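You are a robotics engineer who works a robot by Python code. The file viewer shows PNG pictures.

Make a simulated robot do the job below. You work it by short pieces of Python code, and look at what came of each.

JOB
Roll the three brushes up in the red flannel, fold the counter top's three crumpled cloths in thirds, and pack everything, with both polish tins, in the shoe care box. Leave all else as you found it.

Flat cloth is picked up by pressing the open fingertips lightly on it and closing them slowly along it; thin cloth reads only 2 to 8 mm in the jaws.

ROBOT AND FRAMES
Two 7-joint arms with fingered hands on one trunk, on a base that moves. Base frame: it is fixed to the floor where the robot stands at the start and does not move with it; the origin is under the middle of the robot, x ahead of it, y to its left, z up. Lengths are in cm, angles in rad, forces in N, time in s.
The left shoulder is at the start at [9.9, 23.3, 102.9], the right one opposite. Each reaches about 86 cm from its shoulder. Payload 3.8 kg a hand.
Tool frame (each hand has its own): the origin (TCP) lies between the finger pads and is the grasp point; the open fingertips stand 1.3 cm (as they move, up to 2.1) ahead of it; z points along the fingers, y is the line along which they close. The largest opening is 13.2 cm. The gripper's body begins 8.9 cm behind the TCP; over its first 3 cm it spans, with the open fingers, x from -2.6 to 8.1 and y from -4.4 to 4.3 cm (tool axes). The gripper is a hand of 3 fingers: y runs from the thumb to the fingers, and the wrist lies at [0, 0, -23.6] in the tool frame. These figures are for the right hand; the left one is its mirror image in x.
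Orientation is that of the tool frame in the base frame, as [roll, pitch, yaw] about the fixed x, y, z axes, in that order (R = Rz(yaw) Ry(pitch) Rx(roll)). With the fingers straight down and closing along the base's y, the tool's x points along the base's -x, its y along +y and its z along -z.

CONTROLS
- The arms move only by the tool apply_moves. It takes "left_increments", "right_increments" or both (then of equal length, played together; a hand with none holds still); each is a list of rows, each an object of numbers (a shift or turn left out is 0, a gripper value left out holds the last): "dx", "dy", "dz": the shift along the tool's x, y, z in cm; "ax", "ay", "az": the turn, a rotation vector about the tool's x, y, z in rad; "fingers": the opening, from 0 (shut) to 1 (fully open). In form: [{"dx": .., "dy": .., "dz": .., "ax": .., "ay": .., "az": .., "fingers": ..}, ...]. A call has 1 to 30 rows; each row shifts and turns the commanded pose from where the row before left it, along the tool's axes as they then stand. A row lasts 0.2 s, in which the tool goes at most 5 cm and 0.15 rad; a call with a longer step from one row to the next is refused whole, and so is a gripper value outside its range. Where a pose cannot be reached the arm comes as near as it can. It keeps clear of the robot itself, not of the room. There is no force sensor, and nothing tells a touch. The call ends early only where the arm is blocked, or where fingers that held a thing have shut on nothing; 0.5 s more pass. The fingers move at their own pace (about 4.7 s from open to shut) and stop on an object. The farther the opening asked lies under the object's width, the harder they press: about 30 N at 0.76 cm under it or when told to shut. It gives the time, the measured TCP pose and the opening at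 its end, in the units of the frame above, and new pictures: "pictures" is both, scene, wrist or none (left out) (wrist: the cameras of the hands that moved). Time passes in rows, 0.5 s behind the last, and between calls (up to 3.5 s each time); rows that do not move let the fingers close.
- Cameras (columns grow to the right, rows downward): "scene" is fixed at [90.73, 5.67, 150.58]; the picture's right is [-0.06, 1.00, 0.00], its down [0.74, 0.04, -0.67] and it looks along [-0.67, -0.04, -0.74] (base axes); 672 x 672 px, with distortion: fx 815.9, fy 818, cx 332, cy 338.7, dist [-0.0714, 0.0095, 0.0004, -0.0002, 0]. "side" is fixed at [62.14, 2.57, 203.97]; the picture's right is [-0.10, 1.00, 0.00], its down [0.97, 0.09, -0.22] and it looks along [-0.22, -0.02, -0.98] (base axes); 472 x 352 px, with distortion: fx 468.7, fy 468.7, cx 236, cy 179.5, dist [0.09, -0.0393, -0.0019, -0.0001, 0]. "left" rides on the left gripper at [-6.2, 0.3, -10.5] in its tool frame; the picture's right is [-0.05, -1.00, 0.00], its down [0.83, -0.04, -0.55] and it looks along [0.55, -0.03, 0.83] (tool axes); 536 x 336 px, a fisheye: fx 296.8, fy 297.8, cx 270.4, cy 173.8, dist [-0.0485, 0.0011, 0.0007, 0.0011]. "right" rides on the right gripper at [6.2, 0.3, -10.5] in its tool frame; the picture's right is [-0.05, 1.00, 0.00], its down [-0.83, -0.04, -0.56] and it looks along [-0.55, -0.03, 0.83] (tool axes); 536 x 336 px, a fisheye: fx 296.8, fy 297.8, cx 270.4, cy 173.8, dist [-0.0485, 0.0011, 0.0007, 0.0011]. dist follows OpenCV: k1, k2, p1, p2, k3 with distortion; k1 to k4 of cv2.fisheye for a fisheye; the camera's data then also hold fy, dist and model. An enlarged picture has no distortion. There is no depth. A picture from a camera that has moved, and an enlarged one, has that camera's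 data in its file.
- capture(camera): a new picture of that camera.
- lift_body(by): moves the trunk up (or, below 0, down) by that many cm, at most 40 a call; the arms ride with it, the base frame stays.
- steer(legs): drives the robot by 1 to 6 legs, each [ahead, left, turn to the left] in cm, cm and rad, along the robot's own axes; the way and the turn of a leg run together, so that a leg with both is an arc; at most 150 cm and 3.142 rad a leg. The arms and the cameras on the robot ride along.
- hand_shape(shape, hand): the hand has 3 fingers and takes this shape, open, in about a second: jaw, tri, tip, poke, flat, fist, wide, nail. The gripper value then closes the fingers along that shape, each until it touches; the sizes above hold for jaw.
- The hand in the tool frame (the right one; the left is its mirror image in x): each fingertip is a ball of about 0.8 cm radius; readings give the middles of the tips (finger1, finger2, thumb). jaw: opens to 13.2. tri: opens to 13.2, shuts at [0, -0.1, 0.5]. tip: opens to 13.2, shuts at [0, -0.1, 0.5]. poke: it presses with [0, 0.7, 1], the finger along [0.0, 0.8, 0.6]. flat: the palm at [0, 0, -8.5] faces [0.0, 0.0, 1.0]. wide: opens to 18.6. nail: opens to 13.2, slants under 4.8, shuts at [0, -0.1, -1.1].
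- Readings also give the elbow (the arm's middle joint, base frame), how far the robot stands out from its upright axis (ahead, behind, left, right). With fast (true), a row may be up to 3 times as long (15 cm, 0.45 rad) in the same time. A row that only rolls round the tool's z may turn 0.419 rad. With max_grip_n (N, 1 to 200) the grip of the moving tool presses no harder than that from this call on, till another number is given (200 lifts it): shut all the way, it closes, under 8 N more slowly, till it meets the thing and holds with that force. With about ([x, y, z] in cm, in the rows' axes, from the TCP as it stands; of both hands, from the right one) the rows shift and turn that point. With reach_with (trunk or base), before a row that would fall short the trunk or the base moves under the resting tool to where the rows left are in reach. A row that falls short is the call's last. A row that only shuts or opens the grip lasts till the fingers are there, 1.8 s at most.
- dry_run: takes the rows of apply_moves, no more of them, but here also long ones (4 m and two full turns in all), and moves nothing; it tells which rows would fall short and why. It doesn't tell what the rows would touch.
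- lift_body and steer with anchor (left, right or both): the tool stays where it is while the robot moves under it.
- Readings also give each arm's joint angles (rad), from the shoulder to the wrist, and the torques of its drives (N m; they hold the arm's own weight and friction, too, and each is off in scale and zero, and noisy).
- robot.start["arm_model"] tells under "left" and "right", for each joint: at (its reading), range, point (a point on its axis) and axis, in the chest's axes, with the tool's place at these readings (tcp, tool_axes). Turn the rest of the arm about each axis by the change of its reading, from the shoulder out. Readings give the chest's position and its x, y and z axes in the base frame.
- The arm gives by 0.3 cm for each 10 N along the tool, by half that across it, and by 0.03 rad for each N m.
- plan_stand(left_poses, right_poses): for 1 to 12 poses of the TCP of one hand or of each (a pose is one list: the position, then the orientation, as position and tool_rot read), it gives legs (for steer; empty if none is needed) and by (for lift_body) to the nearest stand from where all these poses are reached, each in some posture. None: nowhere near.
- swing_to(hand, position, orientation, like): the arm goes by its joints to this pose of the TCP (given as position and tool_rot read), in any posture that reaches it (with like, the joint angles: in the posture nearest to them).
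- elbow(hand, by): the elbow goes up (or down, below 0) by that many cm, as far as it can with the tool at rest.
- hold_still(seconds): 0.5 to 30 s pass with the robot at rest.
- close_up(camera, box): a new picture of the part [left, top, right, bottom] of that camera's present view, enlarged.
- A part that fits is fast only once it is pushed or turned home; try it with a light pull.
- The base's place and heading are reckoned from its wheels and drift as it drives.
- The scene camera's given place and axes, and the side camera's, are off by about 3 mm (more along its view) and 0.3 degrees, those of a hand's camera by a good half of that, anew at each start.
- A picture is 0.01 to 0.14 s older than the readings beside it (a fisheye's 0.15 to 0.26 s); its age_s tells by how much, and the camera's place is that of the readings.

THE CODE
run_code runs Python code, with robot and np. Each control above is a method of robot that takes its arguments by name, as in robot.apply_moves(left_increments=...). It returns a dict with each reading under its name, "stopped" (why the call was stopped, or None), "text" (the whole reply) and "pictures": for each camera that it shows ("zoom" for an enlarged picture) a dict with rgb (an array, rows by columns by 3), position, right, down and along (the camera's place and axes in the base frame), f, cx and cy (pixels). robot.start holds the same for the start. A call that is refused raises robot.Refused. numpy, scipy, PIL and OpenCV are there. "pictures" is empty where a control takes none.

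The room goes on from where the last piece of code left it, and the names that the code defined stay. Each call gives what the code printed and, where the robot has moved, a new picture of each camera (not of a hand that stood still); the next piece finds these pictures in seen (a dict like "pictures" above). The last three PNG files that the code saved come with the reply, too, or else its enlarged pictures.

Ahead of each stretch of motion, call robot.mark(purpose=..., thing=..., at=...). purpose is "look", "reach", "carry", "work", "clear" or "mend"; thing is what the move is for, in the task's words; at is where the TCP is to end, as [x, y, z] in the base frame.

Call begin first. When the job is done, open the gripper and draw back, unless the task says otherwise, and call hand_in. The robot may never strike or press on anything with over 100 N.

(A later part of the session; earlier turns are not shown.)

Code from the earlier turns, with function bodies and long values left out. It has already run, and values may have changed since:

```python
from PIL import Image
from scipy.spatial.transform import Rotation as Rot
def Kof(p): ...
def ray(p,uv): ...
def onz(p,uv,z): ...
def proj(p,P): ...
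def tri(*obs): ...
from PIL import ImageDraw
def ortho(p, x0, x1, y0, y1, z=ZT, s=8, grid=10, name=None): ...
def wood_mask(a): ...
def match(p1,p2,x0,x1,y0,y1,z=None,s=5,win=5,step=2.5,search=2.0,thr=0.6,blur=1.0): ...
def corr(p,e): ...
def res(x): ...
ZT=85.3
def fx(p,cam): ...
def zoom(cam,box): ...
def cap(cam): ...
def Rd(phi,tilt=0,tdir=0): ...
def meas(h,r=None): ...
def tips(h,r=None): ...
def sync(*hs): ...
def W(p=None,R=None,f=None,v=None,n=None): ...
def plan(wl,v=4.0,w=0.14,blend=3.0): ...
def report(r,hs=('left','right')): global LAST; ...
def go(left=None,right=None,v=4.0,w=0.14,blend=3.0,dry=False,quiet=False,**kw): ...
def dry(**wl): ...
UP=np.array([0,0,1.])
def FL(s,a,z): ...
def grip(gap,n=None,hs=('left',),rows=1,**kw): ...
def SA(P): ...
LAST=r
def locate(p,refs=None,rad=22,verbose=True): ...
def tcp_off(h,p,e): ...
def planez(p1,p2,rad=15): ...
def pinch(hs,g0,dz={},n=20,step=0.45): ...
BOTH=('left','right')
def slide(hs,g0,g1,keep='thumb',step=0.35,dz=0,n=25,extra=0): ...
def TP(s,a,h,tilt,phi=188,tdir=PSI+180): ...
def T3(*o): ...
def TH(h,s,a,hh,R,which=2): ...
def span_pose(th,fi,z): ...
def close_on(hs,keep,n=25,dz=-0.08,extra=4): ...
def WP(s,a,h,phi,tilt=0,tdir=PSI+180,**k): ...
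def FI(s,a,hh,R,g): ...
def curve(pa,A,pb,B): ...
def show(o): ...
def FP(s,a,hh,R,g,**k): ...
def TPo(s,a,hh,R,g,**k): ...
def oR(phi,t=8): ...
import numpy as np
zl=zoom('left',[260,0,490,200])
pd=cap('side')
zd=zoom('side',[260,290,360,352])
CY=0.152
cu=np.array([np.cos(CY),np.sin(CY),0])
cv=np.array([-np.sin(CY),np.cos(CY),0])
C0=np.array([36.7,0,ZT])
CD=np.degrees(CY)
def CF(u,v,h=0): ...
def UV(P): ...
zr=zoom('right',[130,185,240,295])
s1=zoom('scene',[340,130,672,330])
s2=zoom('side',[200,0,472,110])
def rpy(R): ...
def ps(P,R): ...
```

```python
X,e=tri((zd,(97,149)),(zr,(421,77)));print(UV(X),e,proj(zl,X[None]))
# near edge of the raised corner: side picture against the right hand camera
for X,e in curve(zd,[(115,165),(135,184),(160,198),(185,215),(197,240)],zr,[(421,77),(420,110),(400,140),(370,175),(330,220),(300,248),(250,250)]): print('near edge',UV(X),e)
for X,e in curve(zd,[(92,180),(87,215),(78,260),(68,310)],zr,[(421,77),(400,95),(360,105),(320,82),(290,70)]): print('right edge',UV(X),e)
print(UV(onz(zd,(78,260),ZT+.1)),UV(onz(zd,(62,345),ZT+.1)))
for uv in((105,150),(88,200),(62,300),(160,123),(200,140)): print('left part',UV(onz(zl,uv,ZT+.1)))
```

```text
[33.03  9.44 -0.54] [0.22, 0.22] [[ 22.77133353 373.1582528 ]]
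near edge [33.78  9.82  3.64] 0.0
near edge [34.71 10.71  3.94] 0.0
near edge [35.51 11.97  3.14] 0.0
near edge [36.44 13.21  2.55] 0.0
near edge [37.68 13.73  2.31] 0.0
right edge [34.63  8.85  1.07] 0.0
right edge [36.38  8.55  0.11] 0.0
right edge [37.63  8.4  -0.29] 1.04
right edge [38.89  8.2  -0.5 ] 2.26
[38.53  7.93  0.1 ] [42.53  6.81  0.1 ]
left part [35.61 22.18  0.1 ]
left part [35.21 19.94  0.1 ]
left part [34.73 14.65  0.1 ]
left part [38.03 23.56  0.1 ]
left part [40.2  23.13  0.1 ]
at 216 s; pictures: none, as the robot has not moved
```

```python
SG={'left':1,'right':-1}
def RT(h,fwd=0,out=0,yaw=0):
    """thumb far, fingers near; fingers point forward by fwd, inward by out; yaw>0 turns the pointing direction inward"""
    R=Rd(180+CD);s=SG[h]
    R=Rot.from_rotvec(-np.radians(fwd)*cv).as_matrix()@R
    R=Rot.from_rotvec(-s*np.radians(out)*cu).as_matrix()@R
    return Rot.from_rotvec(-s*np.radians(yaw)*UP).as_matrix()@R
print(np.round(RT('left',12,14)[:,2]@np.array([cu,cv,UP]).T,2),np.round(RT('right',12,14)[:,2]@np.array([cu,cv,UP]).T,2))
def OF(h,u,v,hh,R,g=1.3,**k):
    """outer fingertip's middle at (u,v,hh)"""
    return W(CF(u,v,hh)-R@np.array([-1.2*SG[h],g/2+.85,.5]),R,**k)
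def base(): x,y,t=LAST['robot x, y, heading'];return np.r_[UV([x,y,0])[:2],t-CY]
def drive(du,dv,dt=0,**k):
    global LAST
    t=base()[2];r=robot.steer(legs=[[float(du*np.cos(t)+dv*np.sin(t)),float(-du*np.sin(t)+dv*np.cos(t)),float(dt)]],**k);LAST=r;sync();print('base',base(),r['stopped'],r['stands out']);return r
robot.mark(purpose='reach',thing='purple cloth',at=CF(39,21,6).tolist())
r=drive(2,18.5,0.007)
RL,RR=RT('left',12,14),RT('right',12,14)
L=[OF('left',39.2,21.9,6.5,RL,f=1.3)];Rr=[OF('right',37,9.8,6.5,RR,f=1.3)]
d=dry(left=L+[OF('left',39.2,21.9,.8,RL),OF('left',15,23,.8,RL)],right=Rr+[OF('right',37,9.8,.6,RR),OF('right',15,1,.6,RR)])
if 'every row is in reach' in d['text']:
    L[0]['n']=7
    go(left=L,right=Rr,max_grip_n=25)
```

```text
[ 0.21 -0.24 -0.95] [ 0.21  0.24 -0.95]
base [-28.23  14.36   0.  ] None [69.0, 29.0, 42.0, 33.0]
every row is in reach
left fingertips at the last pose, as now bent (base frame): [[45.5, 24.5, 85.5], [45.7, 22.2, 86.1], [53.9, 25.1, 87.7]]
right fingertips at the last pose, as now bent (base frame): [[49.4, 3.1, 85.4], [49.1, 5.4, 86.1], [56.2, 4.9, 87.3]]
left p [73.64 26.92 92.86] err [ 0.01  0.09 -0.01] rot err [ 0.001 -0.003 -0.001] gap 1.3 tipz [5.65 6.31 6.68] q [ 2.31  0.83 -1.44  1.07 -1.3   1.36  0.78]
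right p [72.96 16.53 92.85] err [-0.03  0.07 -0.02] rot err [-0.005  0.001  0.002] gap 1.12 tipz [5.68 6.33 6.67] q [ 2.34  0.8  -1.47  1.16  1.84 -1.34 -2.25]
at 220 s; pictures: scene, right, left, side
```

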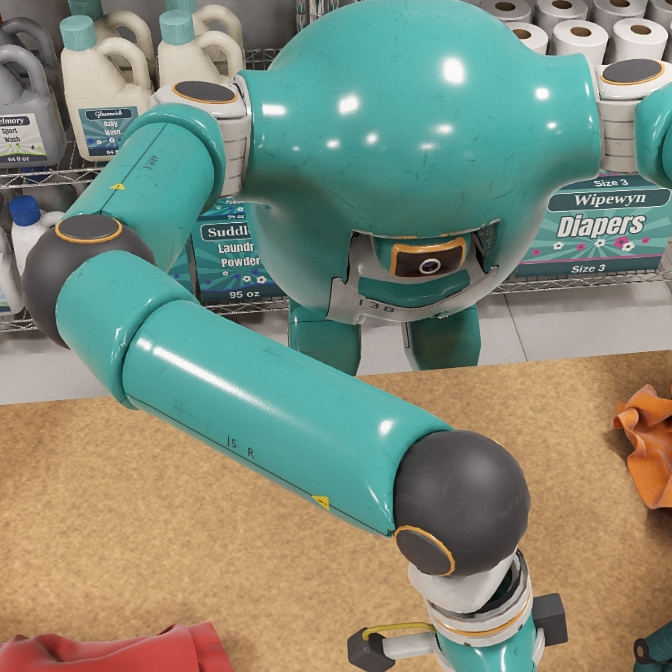

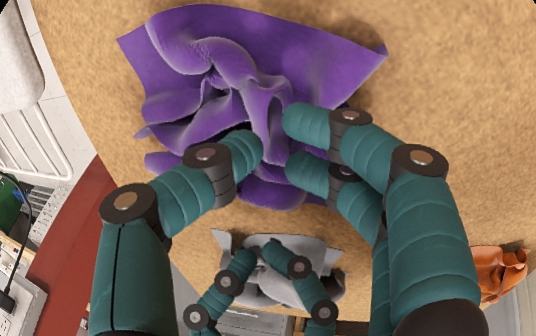

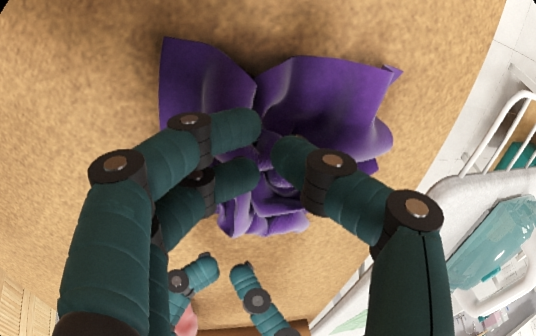

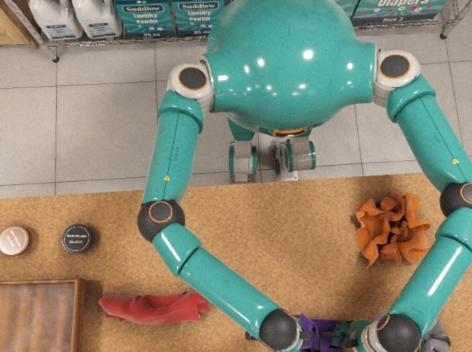

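```python
pr=seen['right'];pl=seen['left']
print('NR',UV(onz(pr,(388,55),ZT+.1)),UV(onz(pr,(330,32),ZT+.1)),UV(onz(pr,(270,14),ZT+.1)),'FR',UV(onz(pr,(117,39),ZT+.1)))
print('NL',UV(onz(pl,(163,37),ZT+.1)),UV(onz(pl,(160,100),ZT+.1)),UV(onz(pl,(205,42),ZT+.1)))
def mark_pts(p,pts,name):
    im=Image.fromarray(p['rgb']);d=ImageDraw.Draw(im)
    for q in proj(p,np.array(pts)): d.ellipse([q[0]-4,q[1]-4,q[0]+4,q[1]+4],outline=(255,255,0))
    im.save(name)
a=zoom('right',[240,0,420,130]);b=zoom('left',[130,0,310,130])
mark_pts(a,[CF(37,9.8,h) for h in(0,1,2)],'a.png');mark_pts(b,[CF(39.2,21.9,h) for h in(0,1,2)],'b.png')
```

```text
NR [32.68  9.35  0.1 ] [36.08  8.19  0.1 ] [39.37  7.09  0.1 ] FR [50.41  7.34  0.1 ]
NL [35.81 23.52  0.1 ] [35.23 19.27  0.1 ] [38.18 23.01  0.1 ]
at 220 s; pictures: a.png, b.png
```

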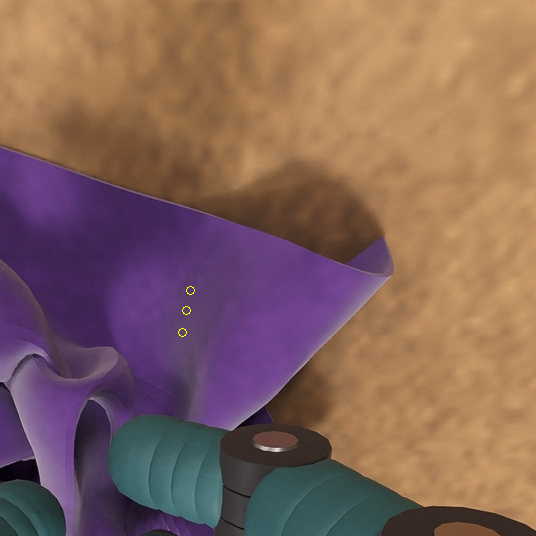

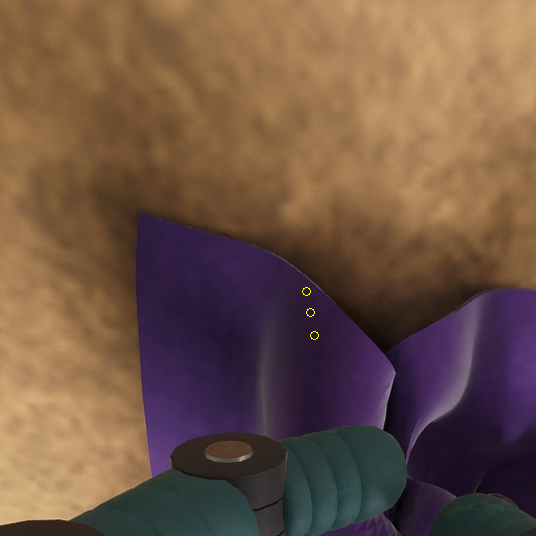

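```python
print('tip',[ (UV(X),e) for X,e in [tri((a,(384,238)),(zr,(421,77)))]])
print('apex',[ (UV(X),e) for X,e in [tri((a,(385,275)),(zd,(97,149))),tri((a,(385,275)),(zr,(385,120)))]])
for X,e in curve(a,[(350,264),(280,240),(200,212),(100,178),(10,150)],zd,[(97,149),(92,180),(87,215),(78,260),(68,310),(60,351)]): print('right edge',UV(X),e)
for X,e in curve(b,[(138,213),(220,234),(280,257),(330,302),(385,355)],zl,[(120,104),(160,123),(200,140),(218,160),(220,175)]): print('left edge',UV(X),e)
c=zoom('right',[330,20,410,100])
```

```text
tip [(array([32.78,  8.93, -0.09]), [0.22, 0.22])]
apex [(array([33.04,  9.15,  0.96]), [0.13, 0.13]), (array([33.18,  8.45,  2.52]), [0.08, 0.08])]
right edge [ 3.353e+01  9.240e+00 -1.000e-02] 0.0
right edge [35.05  8.93 -0.6 ] 0.0
right edge [36.91  8.56 -1.41] 0.0
right edge [39.34  7.91 -1.94] 0.01
right edge [41.59  7.3  -2.24] 0.0
left edge [35.98 23.9   1.07] 0.0
left edge [37.46 23.56  1.08] 0.0
left edge [38.6  23.27  1.43] 0.01
left edge [39.47 22.91  2.57] 0.0
left edge [40.59 21.91  2.82] 0.0
at 220 s; pictures: 444_zoom.png
```

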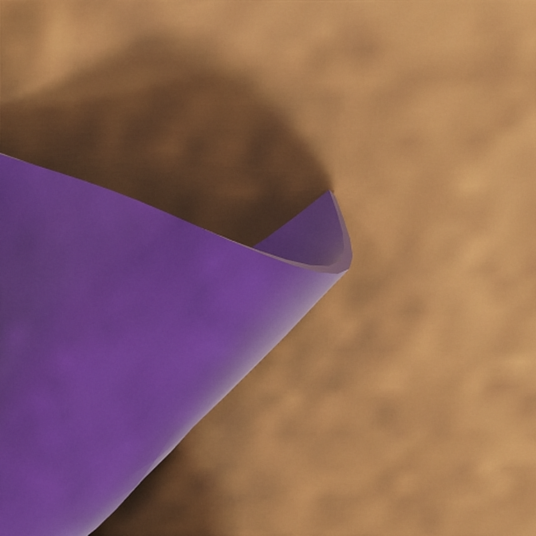

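```python
robot.mark(purpose='reach',thing='purple cloth',at=CF(36,9.5,1.2).tolist())
L=[OF('left',38.6,21.3,4.5,RL),OF('left',38.6,21.3,2.8,RL),OF('left',38.8,21.3,1.6,RL),OF('left',39.0,21.3,.8,RL,v=.6)]
Rr=[OF('right',32.2,12.0,4.0,RR),OF('right',33.4,10.9,2.5,RR),OF('right',35.0,9.4,1.6,RR),OF('right',35.8,8.8,.6,RR)]
r=go(left=L,right=Rr,v=1.2,blend=.8,pictures='none')
a=zoom('right',[200,0,460,200]);b=zoom('left',[90,0,350,200])
```

```text
Traceback (most recent call last):
  File "code122", line 2, in <module>
    L=[OF('left',38.6,21.3,4.5,RL),OF('left',38.6,21.3,2.8,RL),OF('left',38.8,21.3,1.6,RL),OF('left',39.0,21.3,.8,RL,v=.6)]
                                                                                           ~~^^^^^^^^^^^^^^^^^^^^^^^^^^^^^
TypeError: OF() got multiple values for argument 'v'
at 220 s; pictures: none, as the robot has not moved
```

```python
def OF(h,uu,vv,hh,R,g=1.3,**k):
    return W(CF(uu,vv,hh)-R@np.array([-1.2*SG[h],g/2+.85,.5]),R,**k)
L=[OF('left',38.6,21.3,4.5,RL),OF('left',38.6,21.3,2.8,RL),OF('left',38.8,21.3,1.6,RL),OF('left',39.0,21.3,.8,RL,v=.6)]
Rr=[OF('right',32.2,12.0,4.0,RR),OF('right',33.4,10.9,2.5,RR),OF('right',35.0,9.4,1.6,RR),OF('right',35.8,8.8,.6,RR)]
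r=go(left=L,right=Rr,v=1.2,blend=.8,pictures='none')
a=zoom('right',[200,0,460,200]);b=zoom('left',[90,0,350,200])
```

```text
left p [73.44 26.24 87.42] err [-0.08  0.03  0.25] rot err [-0.001 -0.005 -0.001] gap 1.43 tipz [0.3  0.87 1.24] q [ 2.22  0.83 -1.46  1.15 -1.34  1.26  0.82]
right p [71.81 15.43 87.27] err [-0.15  0.14  0.3 ] rot err [ 0.003 -0.001 -0.   ] gap 1.3 tipz [0.09 0.68 1.05] q [ 2.26  0.87 -1.5   1.32  1.79 -1.22 -2.17]
at 223 s; pictures: scene, right, left, side, 446_zoom.png, 447_zoom.png
```

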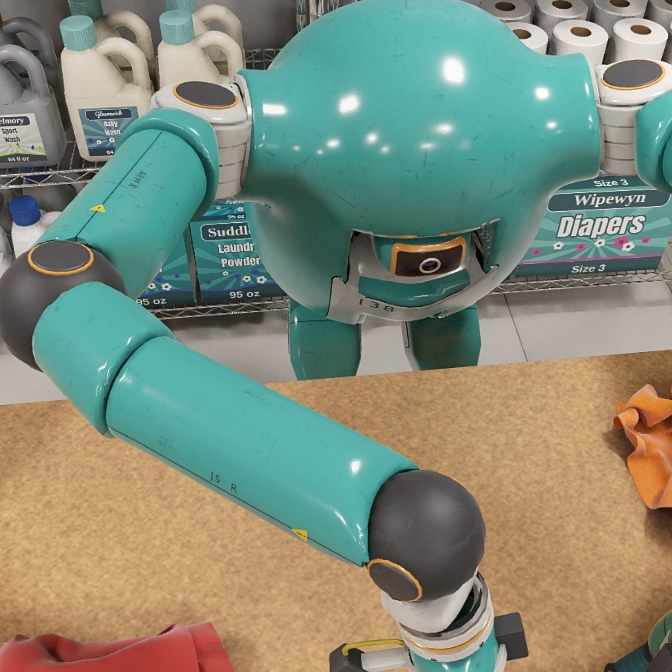

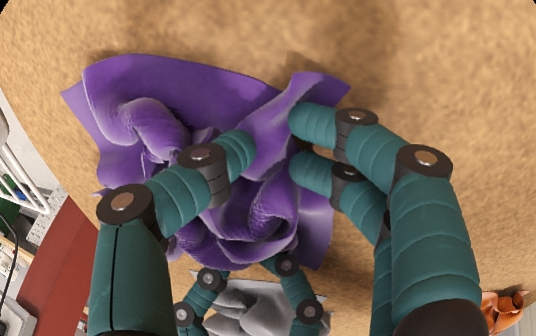

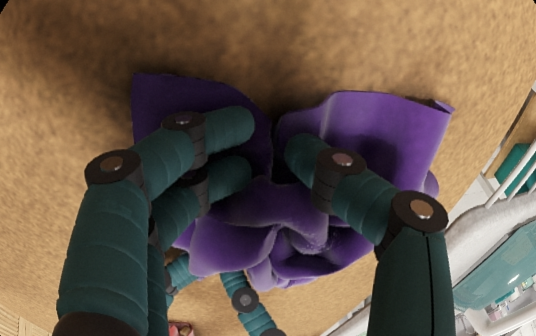

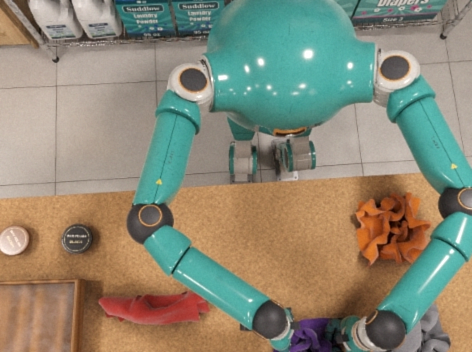

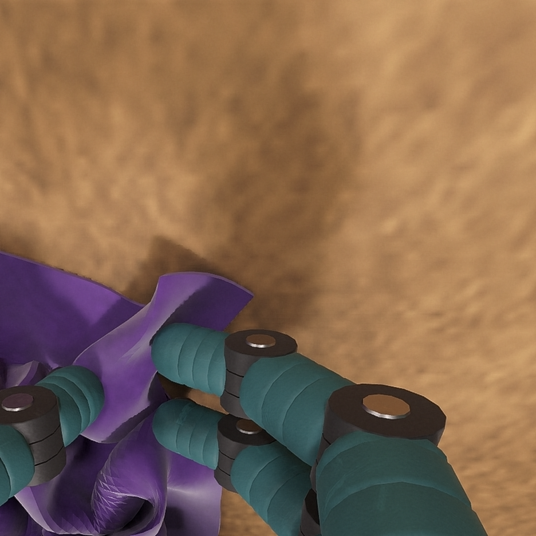

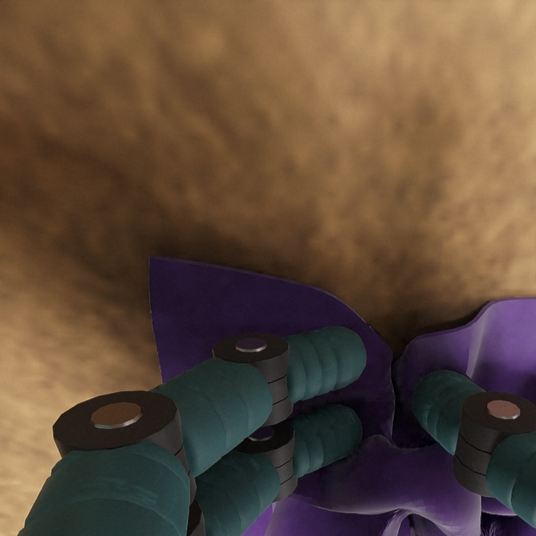

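```python
robot.mark(purpose='work',thing='purple cloth',at=CF(16,23,1.3).tolist())
L=[OF('left',31,23,.8,RL),OF('left',15,23.5,.8,RL)]
Rr=[OF('right',30,4,.6,RR),OF('right',15,1.5,.6,RR)]
r=go(left=L,right=Rr,v=1.8,blend=3,pictures='none')
zs=zoom('scene',[200,400,560,672]);zd=zoom('side',[190,180,350,300])
```

```text
left p [49.55 24.84 87.42] err [0.09 0.09 0.25] rot err [ 0.001 -0.004  0.001] gap 1.43 tipz [0.25 0.87 1.24] q [ 2.32  1.28 -1.48  2.26 -1.47  1.18  1.53]
right p [52.57  5.   87.22] err [0.07 0.08 0.25] rot err [-0.002 -0.007 -0.002] gap 1.24 tipz [0.04 0.61 1.01] q [ 2.3   1.39 -1.48  2.29  1.68 -1.18 -1.68]
at 226 s; pictures: scene, right, left, side, 450_zoom.png, 451_zoom.png
```

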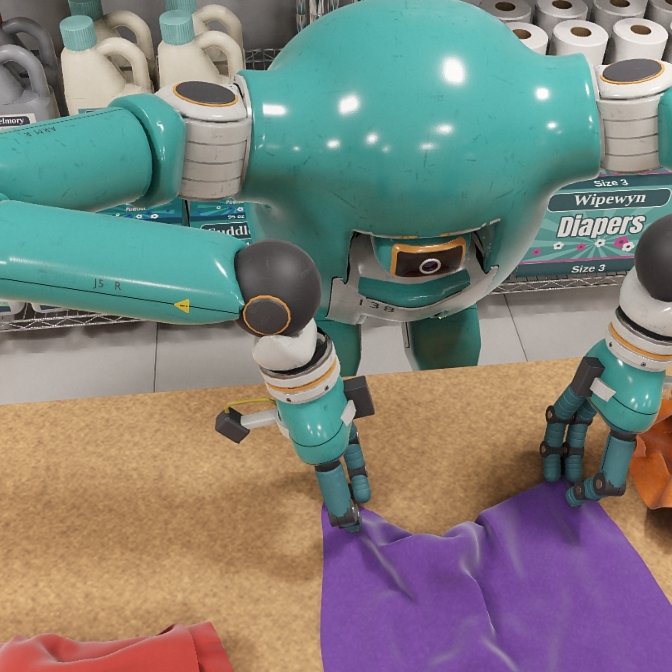

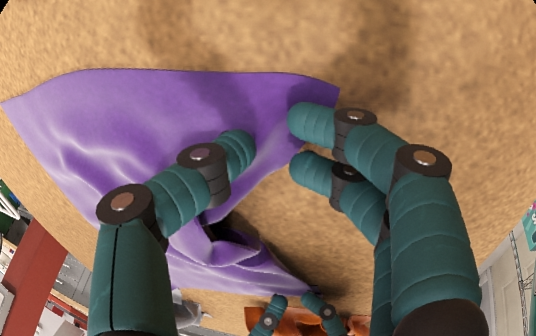

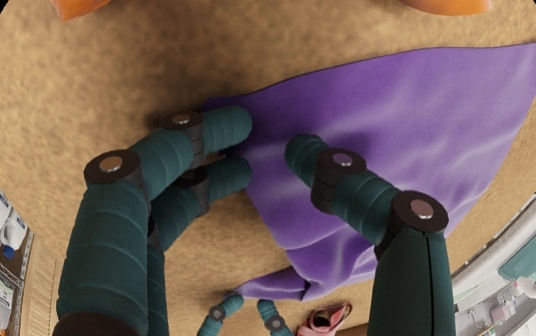

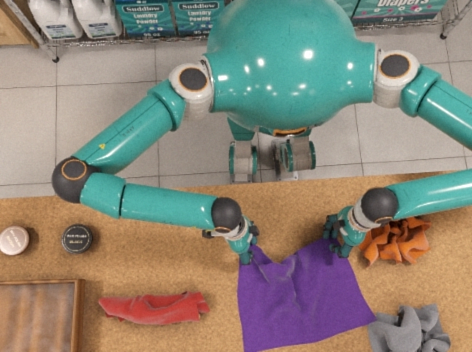

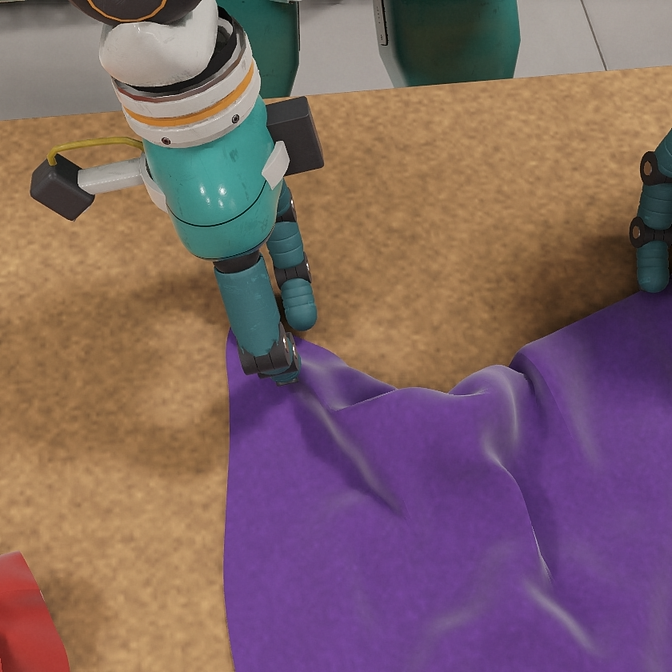

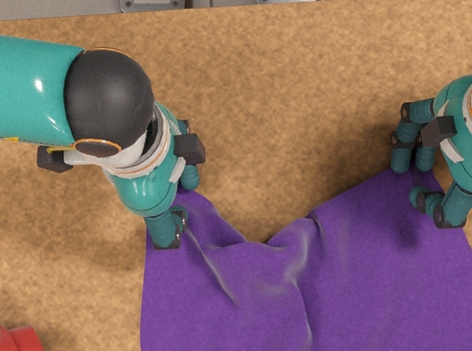

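```python
pd=cap('side');pl=cap('left');pr=cap('right')
def orthoC(p,u0,u1,v0,v1,hh=0.1,s=14,grid=5,name='a.png'):
    q=dict(p);M=np.array([cu,cv,UP]);q['position']=M@(np.array(p['position'])-C0)
    for k in('right','down','along'): q[k]=M@np.array(p[k])
    return ortho(q,u0,u1,v0,v1,z=hh,s=s,grid=grid,name=name)
orthoC(pd,-5,50,-12,60,s=13)
print('R corner',UV(onz(pr,(339,88),ZT+.1)),'FR',UV(onz(pr,(1,104),ZT+.1)),'L corner',UV(onz(pl,(206,98),ZT+.1)),UV(onz(pl,(300,76),ZT+.1)),UV(onz(pl,(245,190),ZT+.1)))
print(UV(tips('left')),UV(tips('right')))
```

```text
R corner [13.72  0.23  0.1 ] FR [40.09 -0.58  0.1 ] L corner [14.04 24.26  0.1 ] [17.91 25.24  0.1 ] [15.95 18.09  0.1 ]
[[15.1  23.65  1.05]
 [15.19 21.28  1.67]
 [18.11 22.69  2.04]] [[15.27  1.59  0.84]
 [15.07  3.9   1.41]
 [18.13  2.58  1.81]]
at 226 s; pictures: a.png
```

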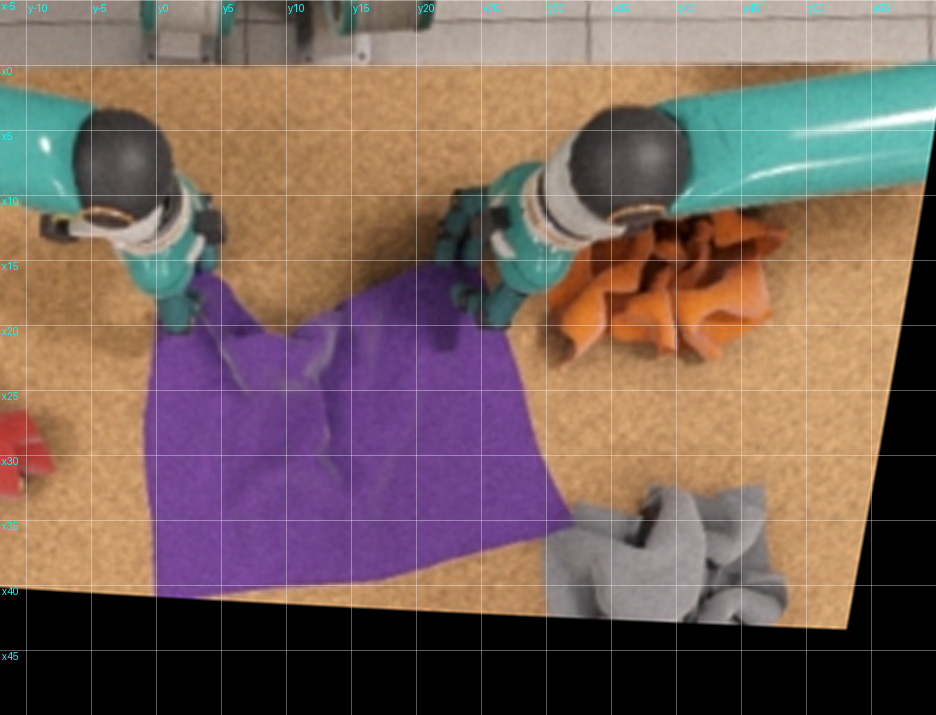

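```python
b=zoom('left',[170,60,320,210]);zs=zoom('scene',[500,430,640,570]);a=zoom('right',[230,50,380,200])
```

```text
at 226 s; pictures: 456_zoom.png, 457_zoom.png, 458_zoom.png
```

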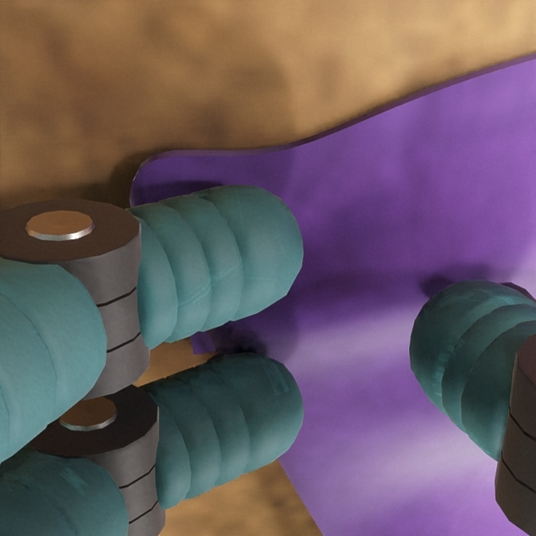

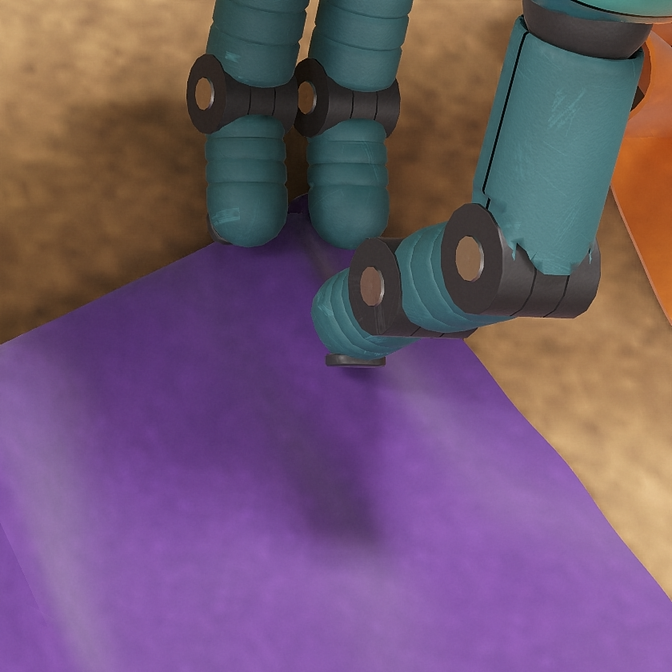

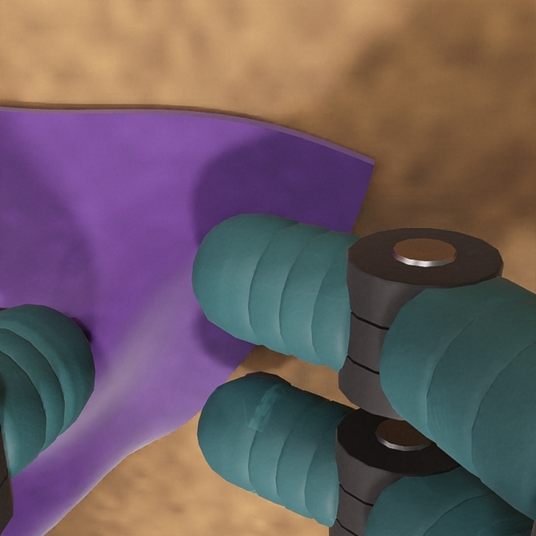

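```python
robot.mark(purpose='mend',thing='purple cloth',at=CF(22,24,1.3).tolist())
r=go(left=[OF('left',21,24.6,.85,RL)],right=[OF('right',15,-1,.6,RR)],v=1.0,pictures='none')
b=zoom('left',[120,40,340,260]);zs=zoom('scene',[440,430,660,650])
```

```text
left p [55.21 26.83 87.32] err [-0.02  0.09  0.1 ] rot err [0.001 0.    0.002] gap 1.4 tipz [0.28 0.77 1.13] q [ 2.27  1.25 -1.48  2.05 -1.44  1.19  1.33]
right p [52.67  2.69 87.27] err [-0.21  0.24  0.3 ] rot err [-0.    -0.    -0.002] gap 1.27 tipz [-0.07  0.68  1.04] q [ 2.3   1.47 -1.5   2.31  1.71 -1.17 -1.76]
at 229 s; pictures: scene, right, left, side, 460_zoom.png, 461_zoom.png
```

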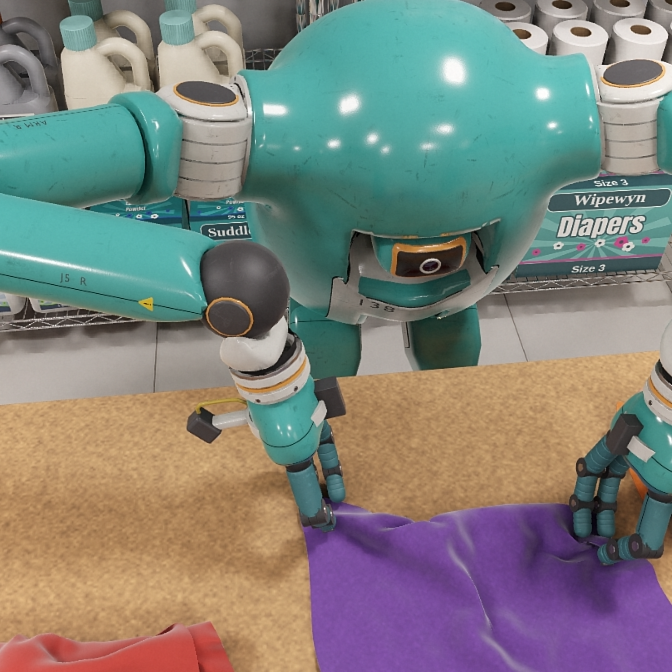

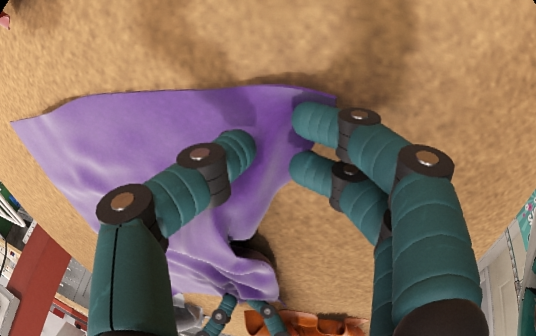

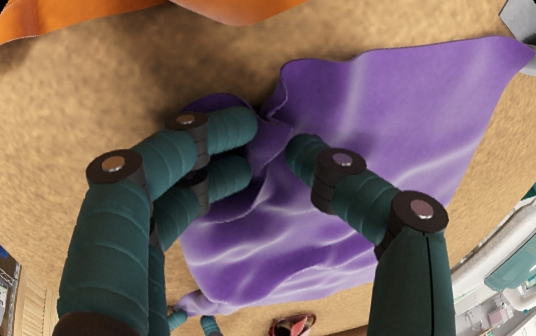

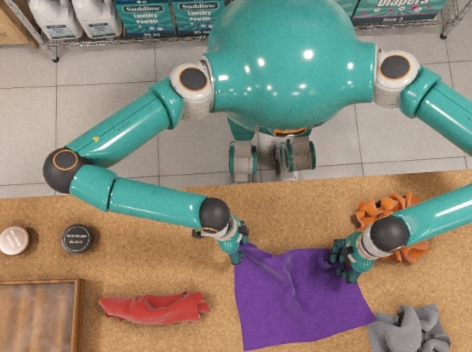

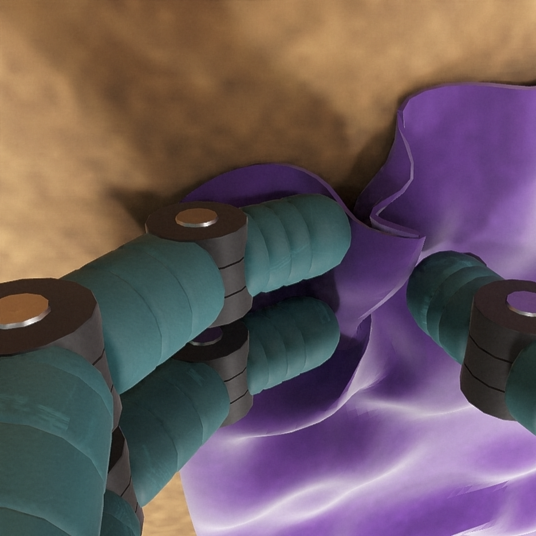

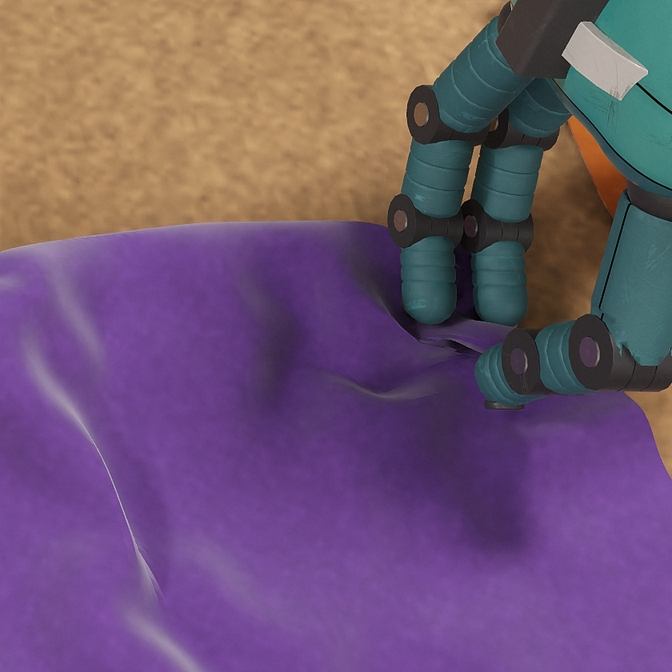

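```python
r=go(left=[OF('left',20.5,24.6,3.5,RL),OF('left',16,24,5.5,RL)],v=1.8,blend=1.5,pictures='none')
b=zoom('left',[160,30,400,270]);zs=zoom('scene',[440,430,660,650]);a=zoom('right',[180,200,340,335])
```

```text
left p [50.41 25.46 91.87] err [0.03 0.07 0.  ] rot err [ 0. -0. -0.] gap 1.36 tipz [4.74 5.33 5.68] q [ 2.38  1.3  -1.43  2.18 -1.34  1.26  1.44]
at 231 s; pictures: scene, left, side, 464_zoom.png, 465_zoom.png, 466_zoom.png
```

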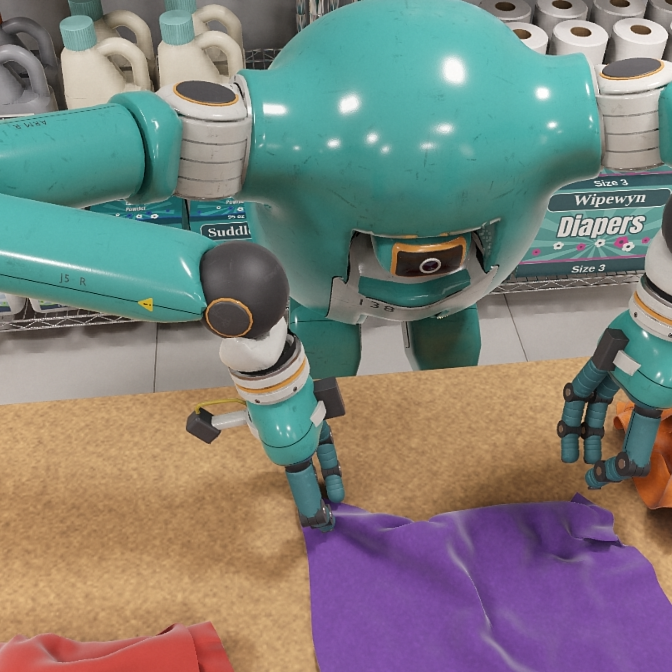

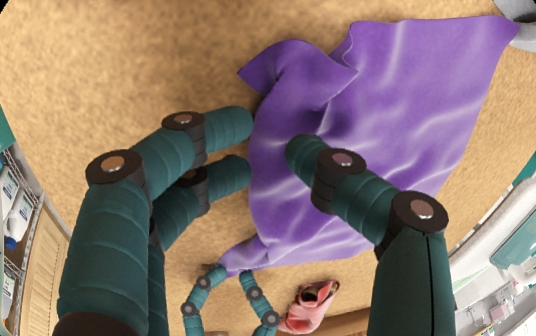

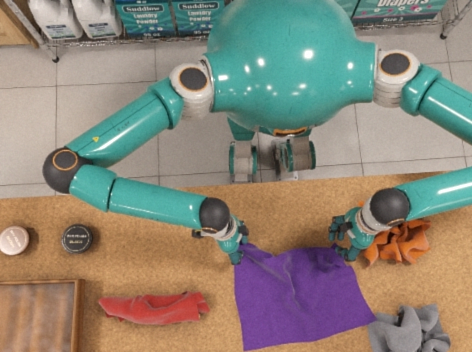

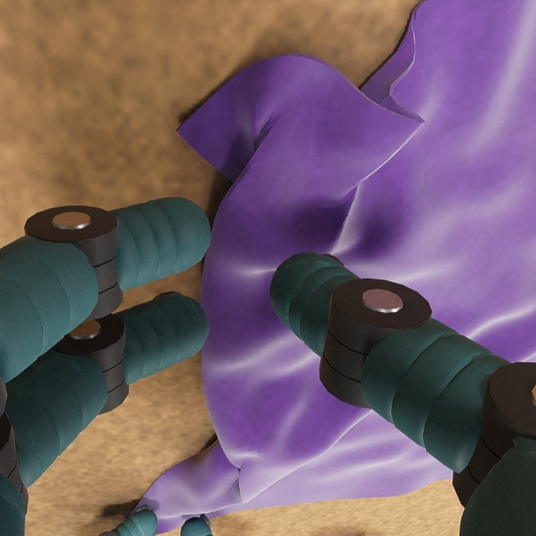

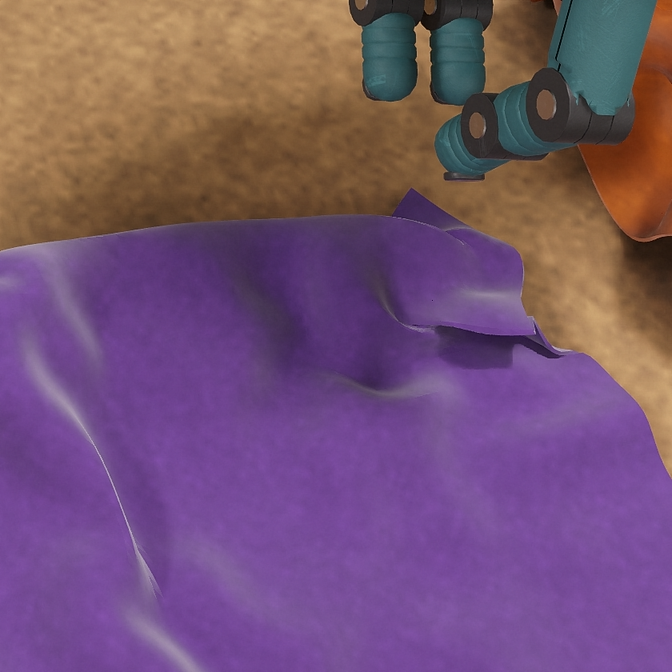

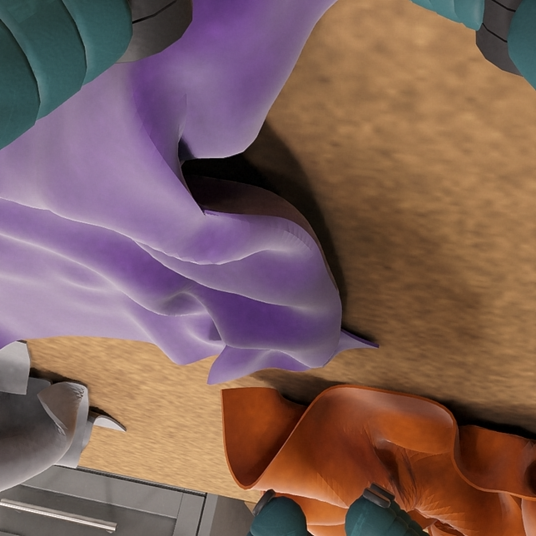

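```python
tipL=onz(b,(177,130),ZT+.15);print(UV(tipL),UV(onz(b,(245,66),ZT+.6)),UV(onz(b,(232,182),ZT+.15)),UV(onz(zs,(412,188),ZT+.15)))
print('R tip',UV(onz(cap('right'),(335,95),ZT+.15)),UV(tips('right'))[0])
u0,v0,_=UV(tipL)
robot.mark(purpose='reach',thing='purple cloth',at=CF(u0+3,v0-1,1.3).tolist())
r=go(left=[OF('left',u0+1.3,v0+0.1,2,RL),OF('left',u0+1.3,v0+0.1,.75,RL,v=.6)],v=1.8,blend=0,pictures='none')
b=zoom('left',[160,50,340,230])
```

```text
[16.74 23.44  0.15] [18.42 25.46  0.6 ] [18.5  21.69  0.15] [16.33 24.2   0.15]
R tip [13.59 -1.82  0.15] [14.78 -0.82  0.94]
left p [52.45 25.28 87.36] err [-0.01  0.03  0.24] rot err [ 0.     0.002 -0.001] gap 1.4 tipz [0.27 0.82 1.17] q [ 2.3   1.25 -1.5   2.15 -1.46  1.18  1.44]
at 232 s; pictures: scene, left, side, 470_zoom.png
```

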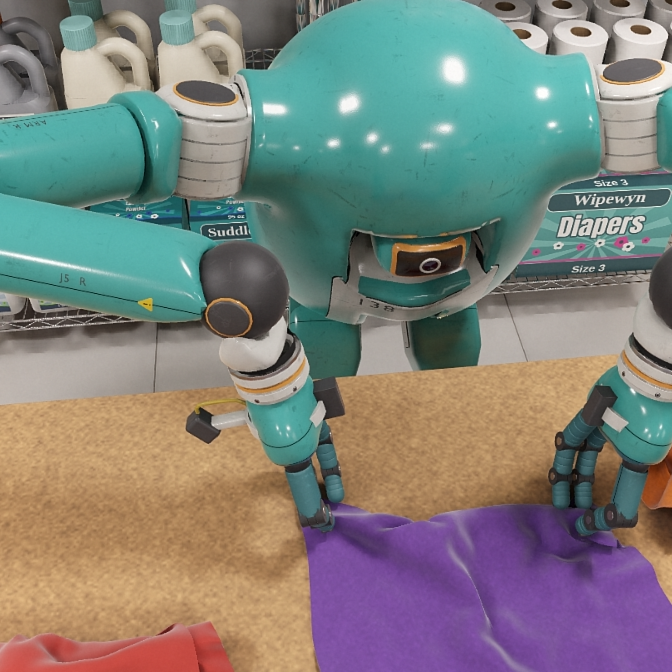

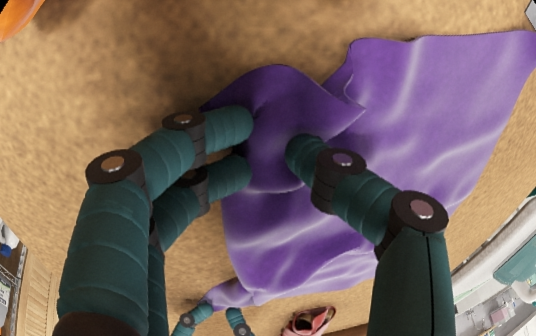

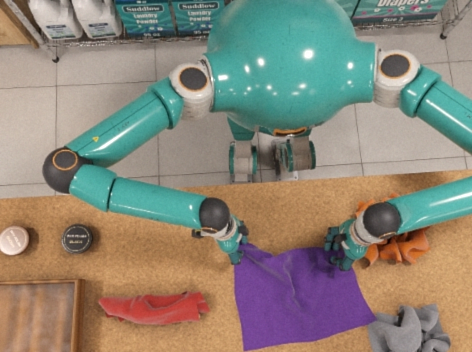

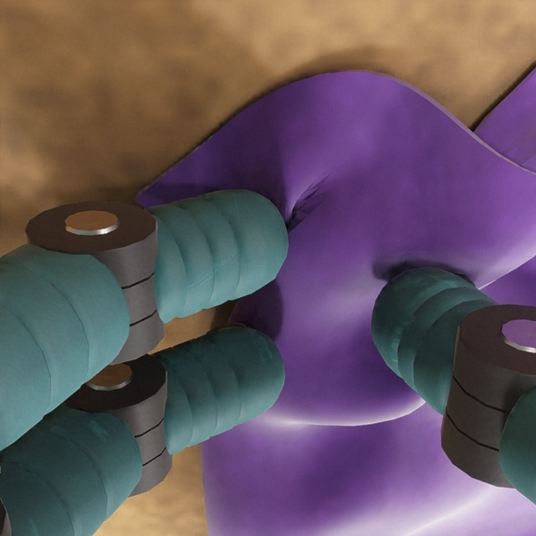

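```python
robot.mark(purpose='work',thing='purple cloth',at=CF(3,24,1.3).tolist())
r=drive(-12.5,-3.2)
tl,tr_=UV(tips('left'))[0],UV(tips('right'))[0];print(tl,tr_)
r=go(left=[OF('left',2.0,24.5,.75,RL)],right=[OF('right',2.0,-4.3,.6,RR)],v=1.2,pictures='none')
pd=cap('side');orthoC(pd,-8,42,-14,42,s=14)
zs=zoom('scene',[230,330,672,672])
```

```text
base [-4.068e+01  1.064e+01 -4.000e-03] None [52.0, 29.0, 50.0, 54.0]
[ 5.35 20.03  1.03] [ 2.1  -4.36  0.82]
left p [36.59 23.7  87.2 ] err [ 0.13 -0.07  0.08] rot err [-0.002 -0.    -0.002] gap 1.36 tipz [0.23 0.66 1.01] q [ 2.28  1.43 -1.47  2.31 -1.45  1.18  1.43]
right p [40.52 -2.82 87.1 ] err [-0.01 -0.04  0.13] rot err [-0.003  0.008 -0.003] gap 1.3 tipz [0.05 0.52 0.86] q [ 2.29  1.48 -1.5   2.32  1.71 -1.17 -1.76]
at 236 s; pictures: scene, right, left, side, a.png
```

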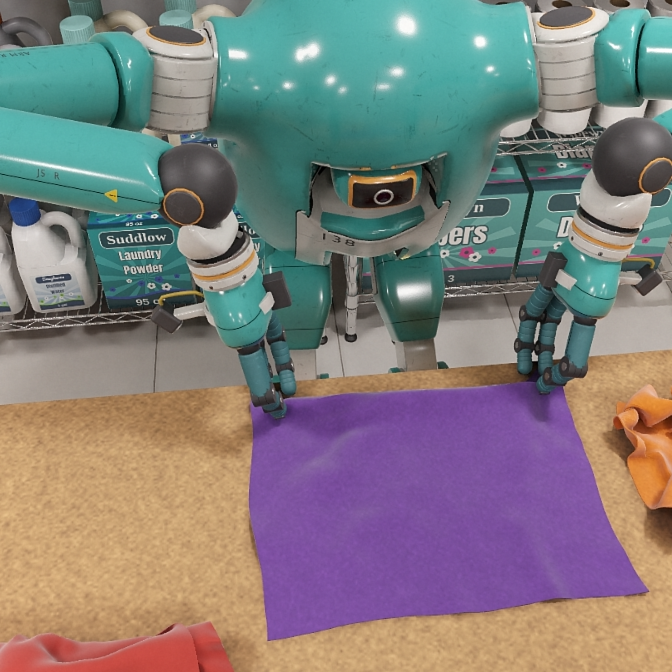

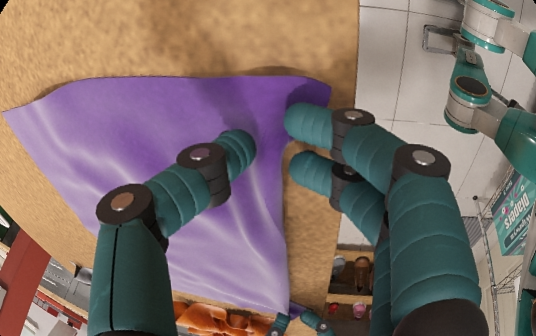

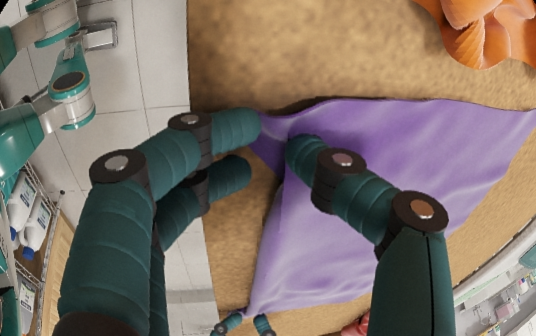

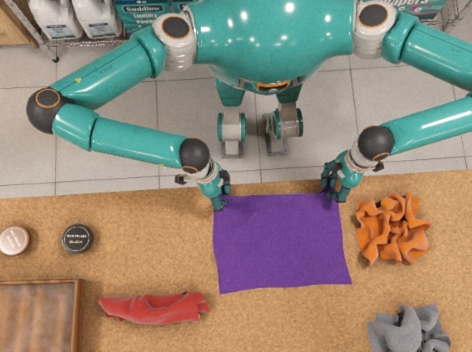

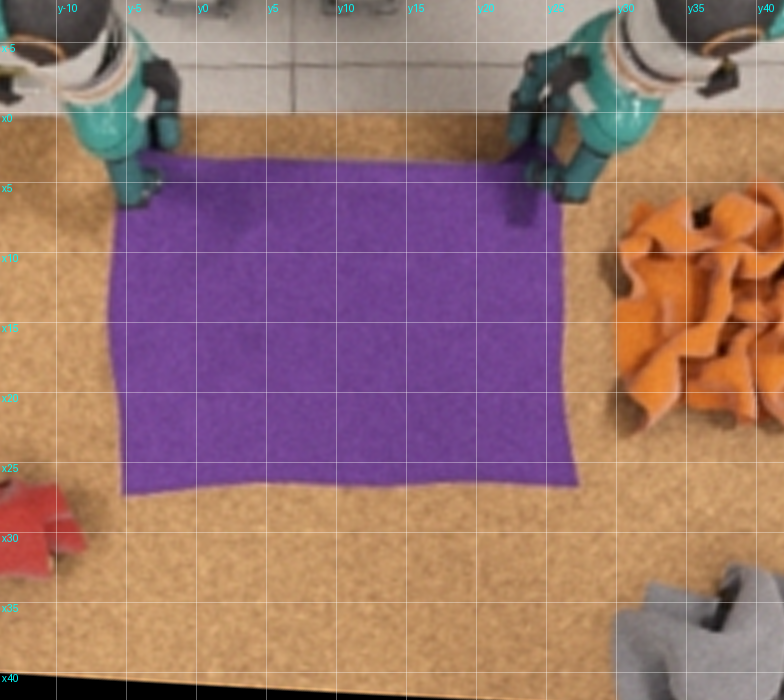

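```python
a=zoom('right',[200,50,400,335]);b=zoom('left',[160,70,360,335]);zs=zoom('scene',[230,250,672,672])
```

```text
at 236 s; pictures: 477_zoom.png, 478_zoom.png, 479_zoom.png
```

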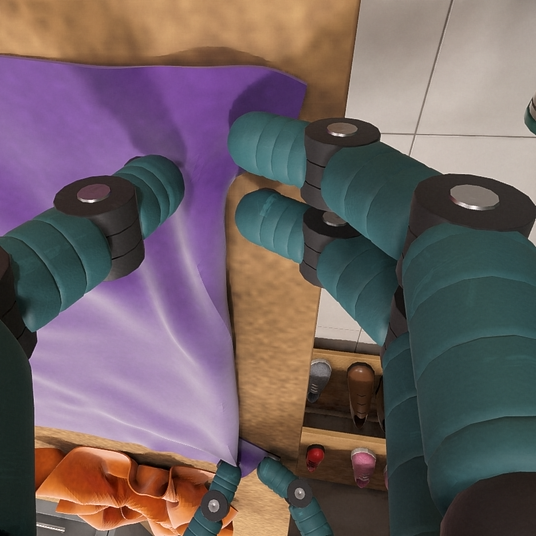

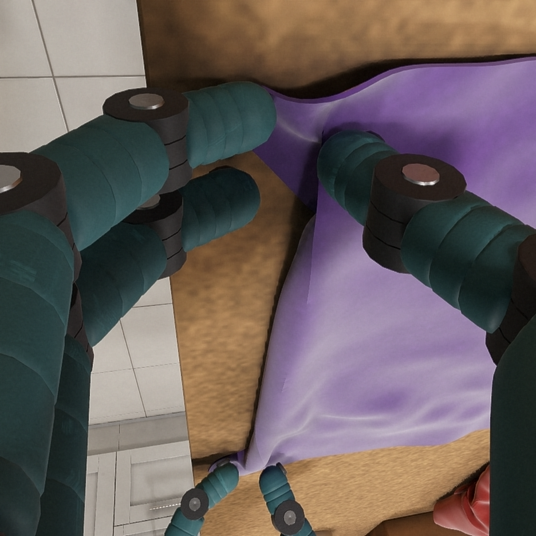

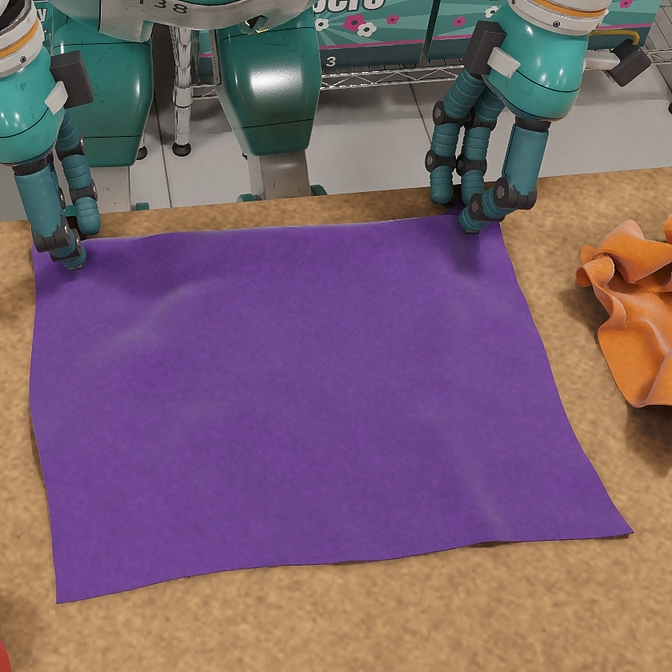

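```python
print('edge R',UV(onz(a,(358,5),ZT)),UV(onz(a,(346,110),ZT)),UV(onz(a,(312,350),ZT)),'tip',UV(onz(a,(307,84),ZT+.1)))
print('edge L',UV(onz(b,(138,10),ZT)),UV(onz(b,(146,85),ZT)),UV(onz(b,(180,370),ZT)))
print(UV(tips('left'))[0],UV(tips('right'))[0])
```

```text
edge R [-0.08 -7.52  0.  ] [-0.13 -4.96  0.  ] [-0.11  7.6   0.  ] tip [ 0.86 -5.73  0.1 ]
edge L [ 0.39 26.4   0.  ] [ 0.36 24.56  0.  ] [0.26 9.22 0.  ]
[ 2.4  24.43  1.03] [ 2.1  -4.38  0.85]
at 236 s; pictures: none, as the robot has not moved
```

```python
r=go(left=[OF('left',0.5,24.7,.75,RL)],right=[OF('right',0.15,-4.4,.6,RR)],v=1.0)
robot.mark(purpose='reach',thing='purple cloth',at=CF(-2,24,12).tolist())
r=robot.lift_body(by=12);LAST=r;sync();print(r['chest position'],r['chest axes'],r['stands out'],r['trunk travel left (down, up)']);report(r,BOTH)
```

```text
left p [35.11 23.81 87.22] err [0.16 0.07 0.1 ] rot err [ 0.001 -0.002 -0.002] gap 1.36 tipz [0.25 0.67 1.03] q [ 2.28  1.46 -1.46  2.37 -1.45  1.18  1.46]
right p [38.91 -3.1  87.01] err [0.19 0.06 0.04] rot err [-0.002  0.002 -0.003] gap 1.21 tipz [0.03 0.42 0.78] q [ 2.3   1.5  -1.49  2.38  1.7  -1.17 -1.71]
[-3.4, 4.77, 114.24] [[0.9419, 0.1444, -0.3034], [-0.1516, 0.9884, 0.0], [0.2999, 0.046, 0.9529]] [48.0, 28.0, 54.0, 54.0] [-43.7, 4.5]
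left p [35.05 23.81 98.88] err [0. 0. 0.] rot err [0. 0. 0.] gap 1.43 tipz [11.74 12.34 12.69] q [ 1.56  1.24 -0.92  2.23 -1.57  1.43  1.39]
right p [38.83 -3.11 98.71] err [0. 0. 0.] rot err [0. 0. 0.] gap 1.27 tipz [11.56 12.13 12.48] q [ 1.54  1.29 -0.93  2.25  1.59 -1.41 -1.77]
at 239 s; pictures: scene, right, left, side
```

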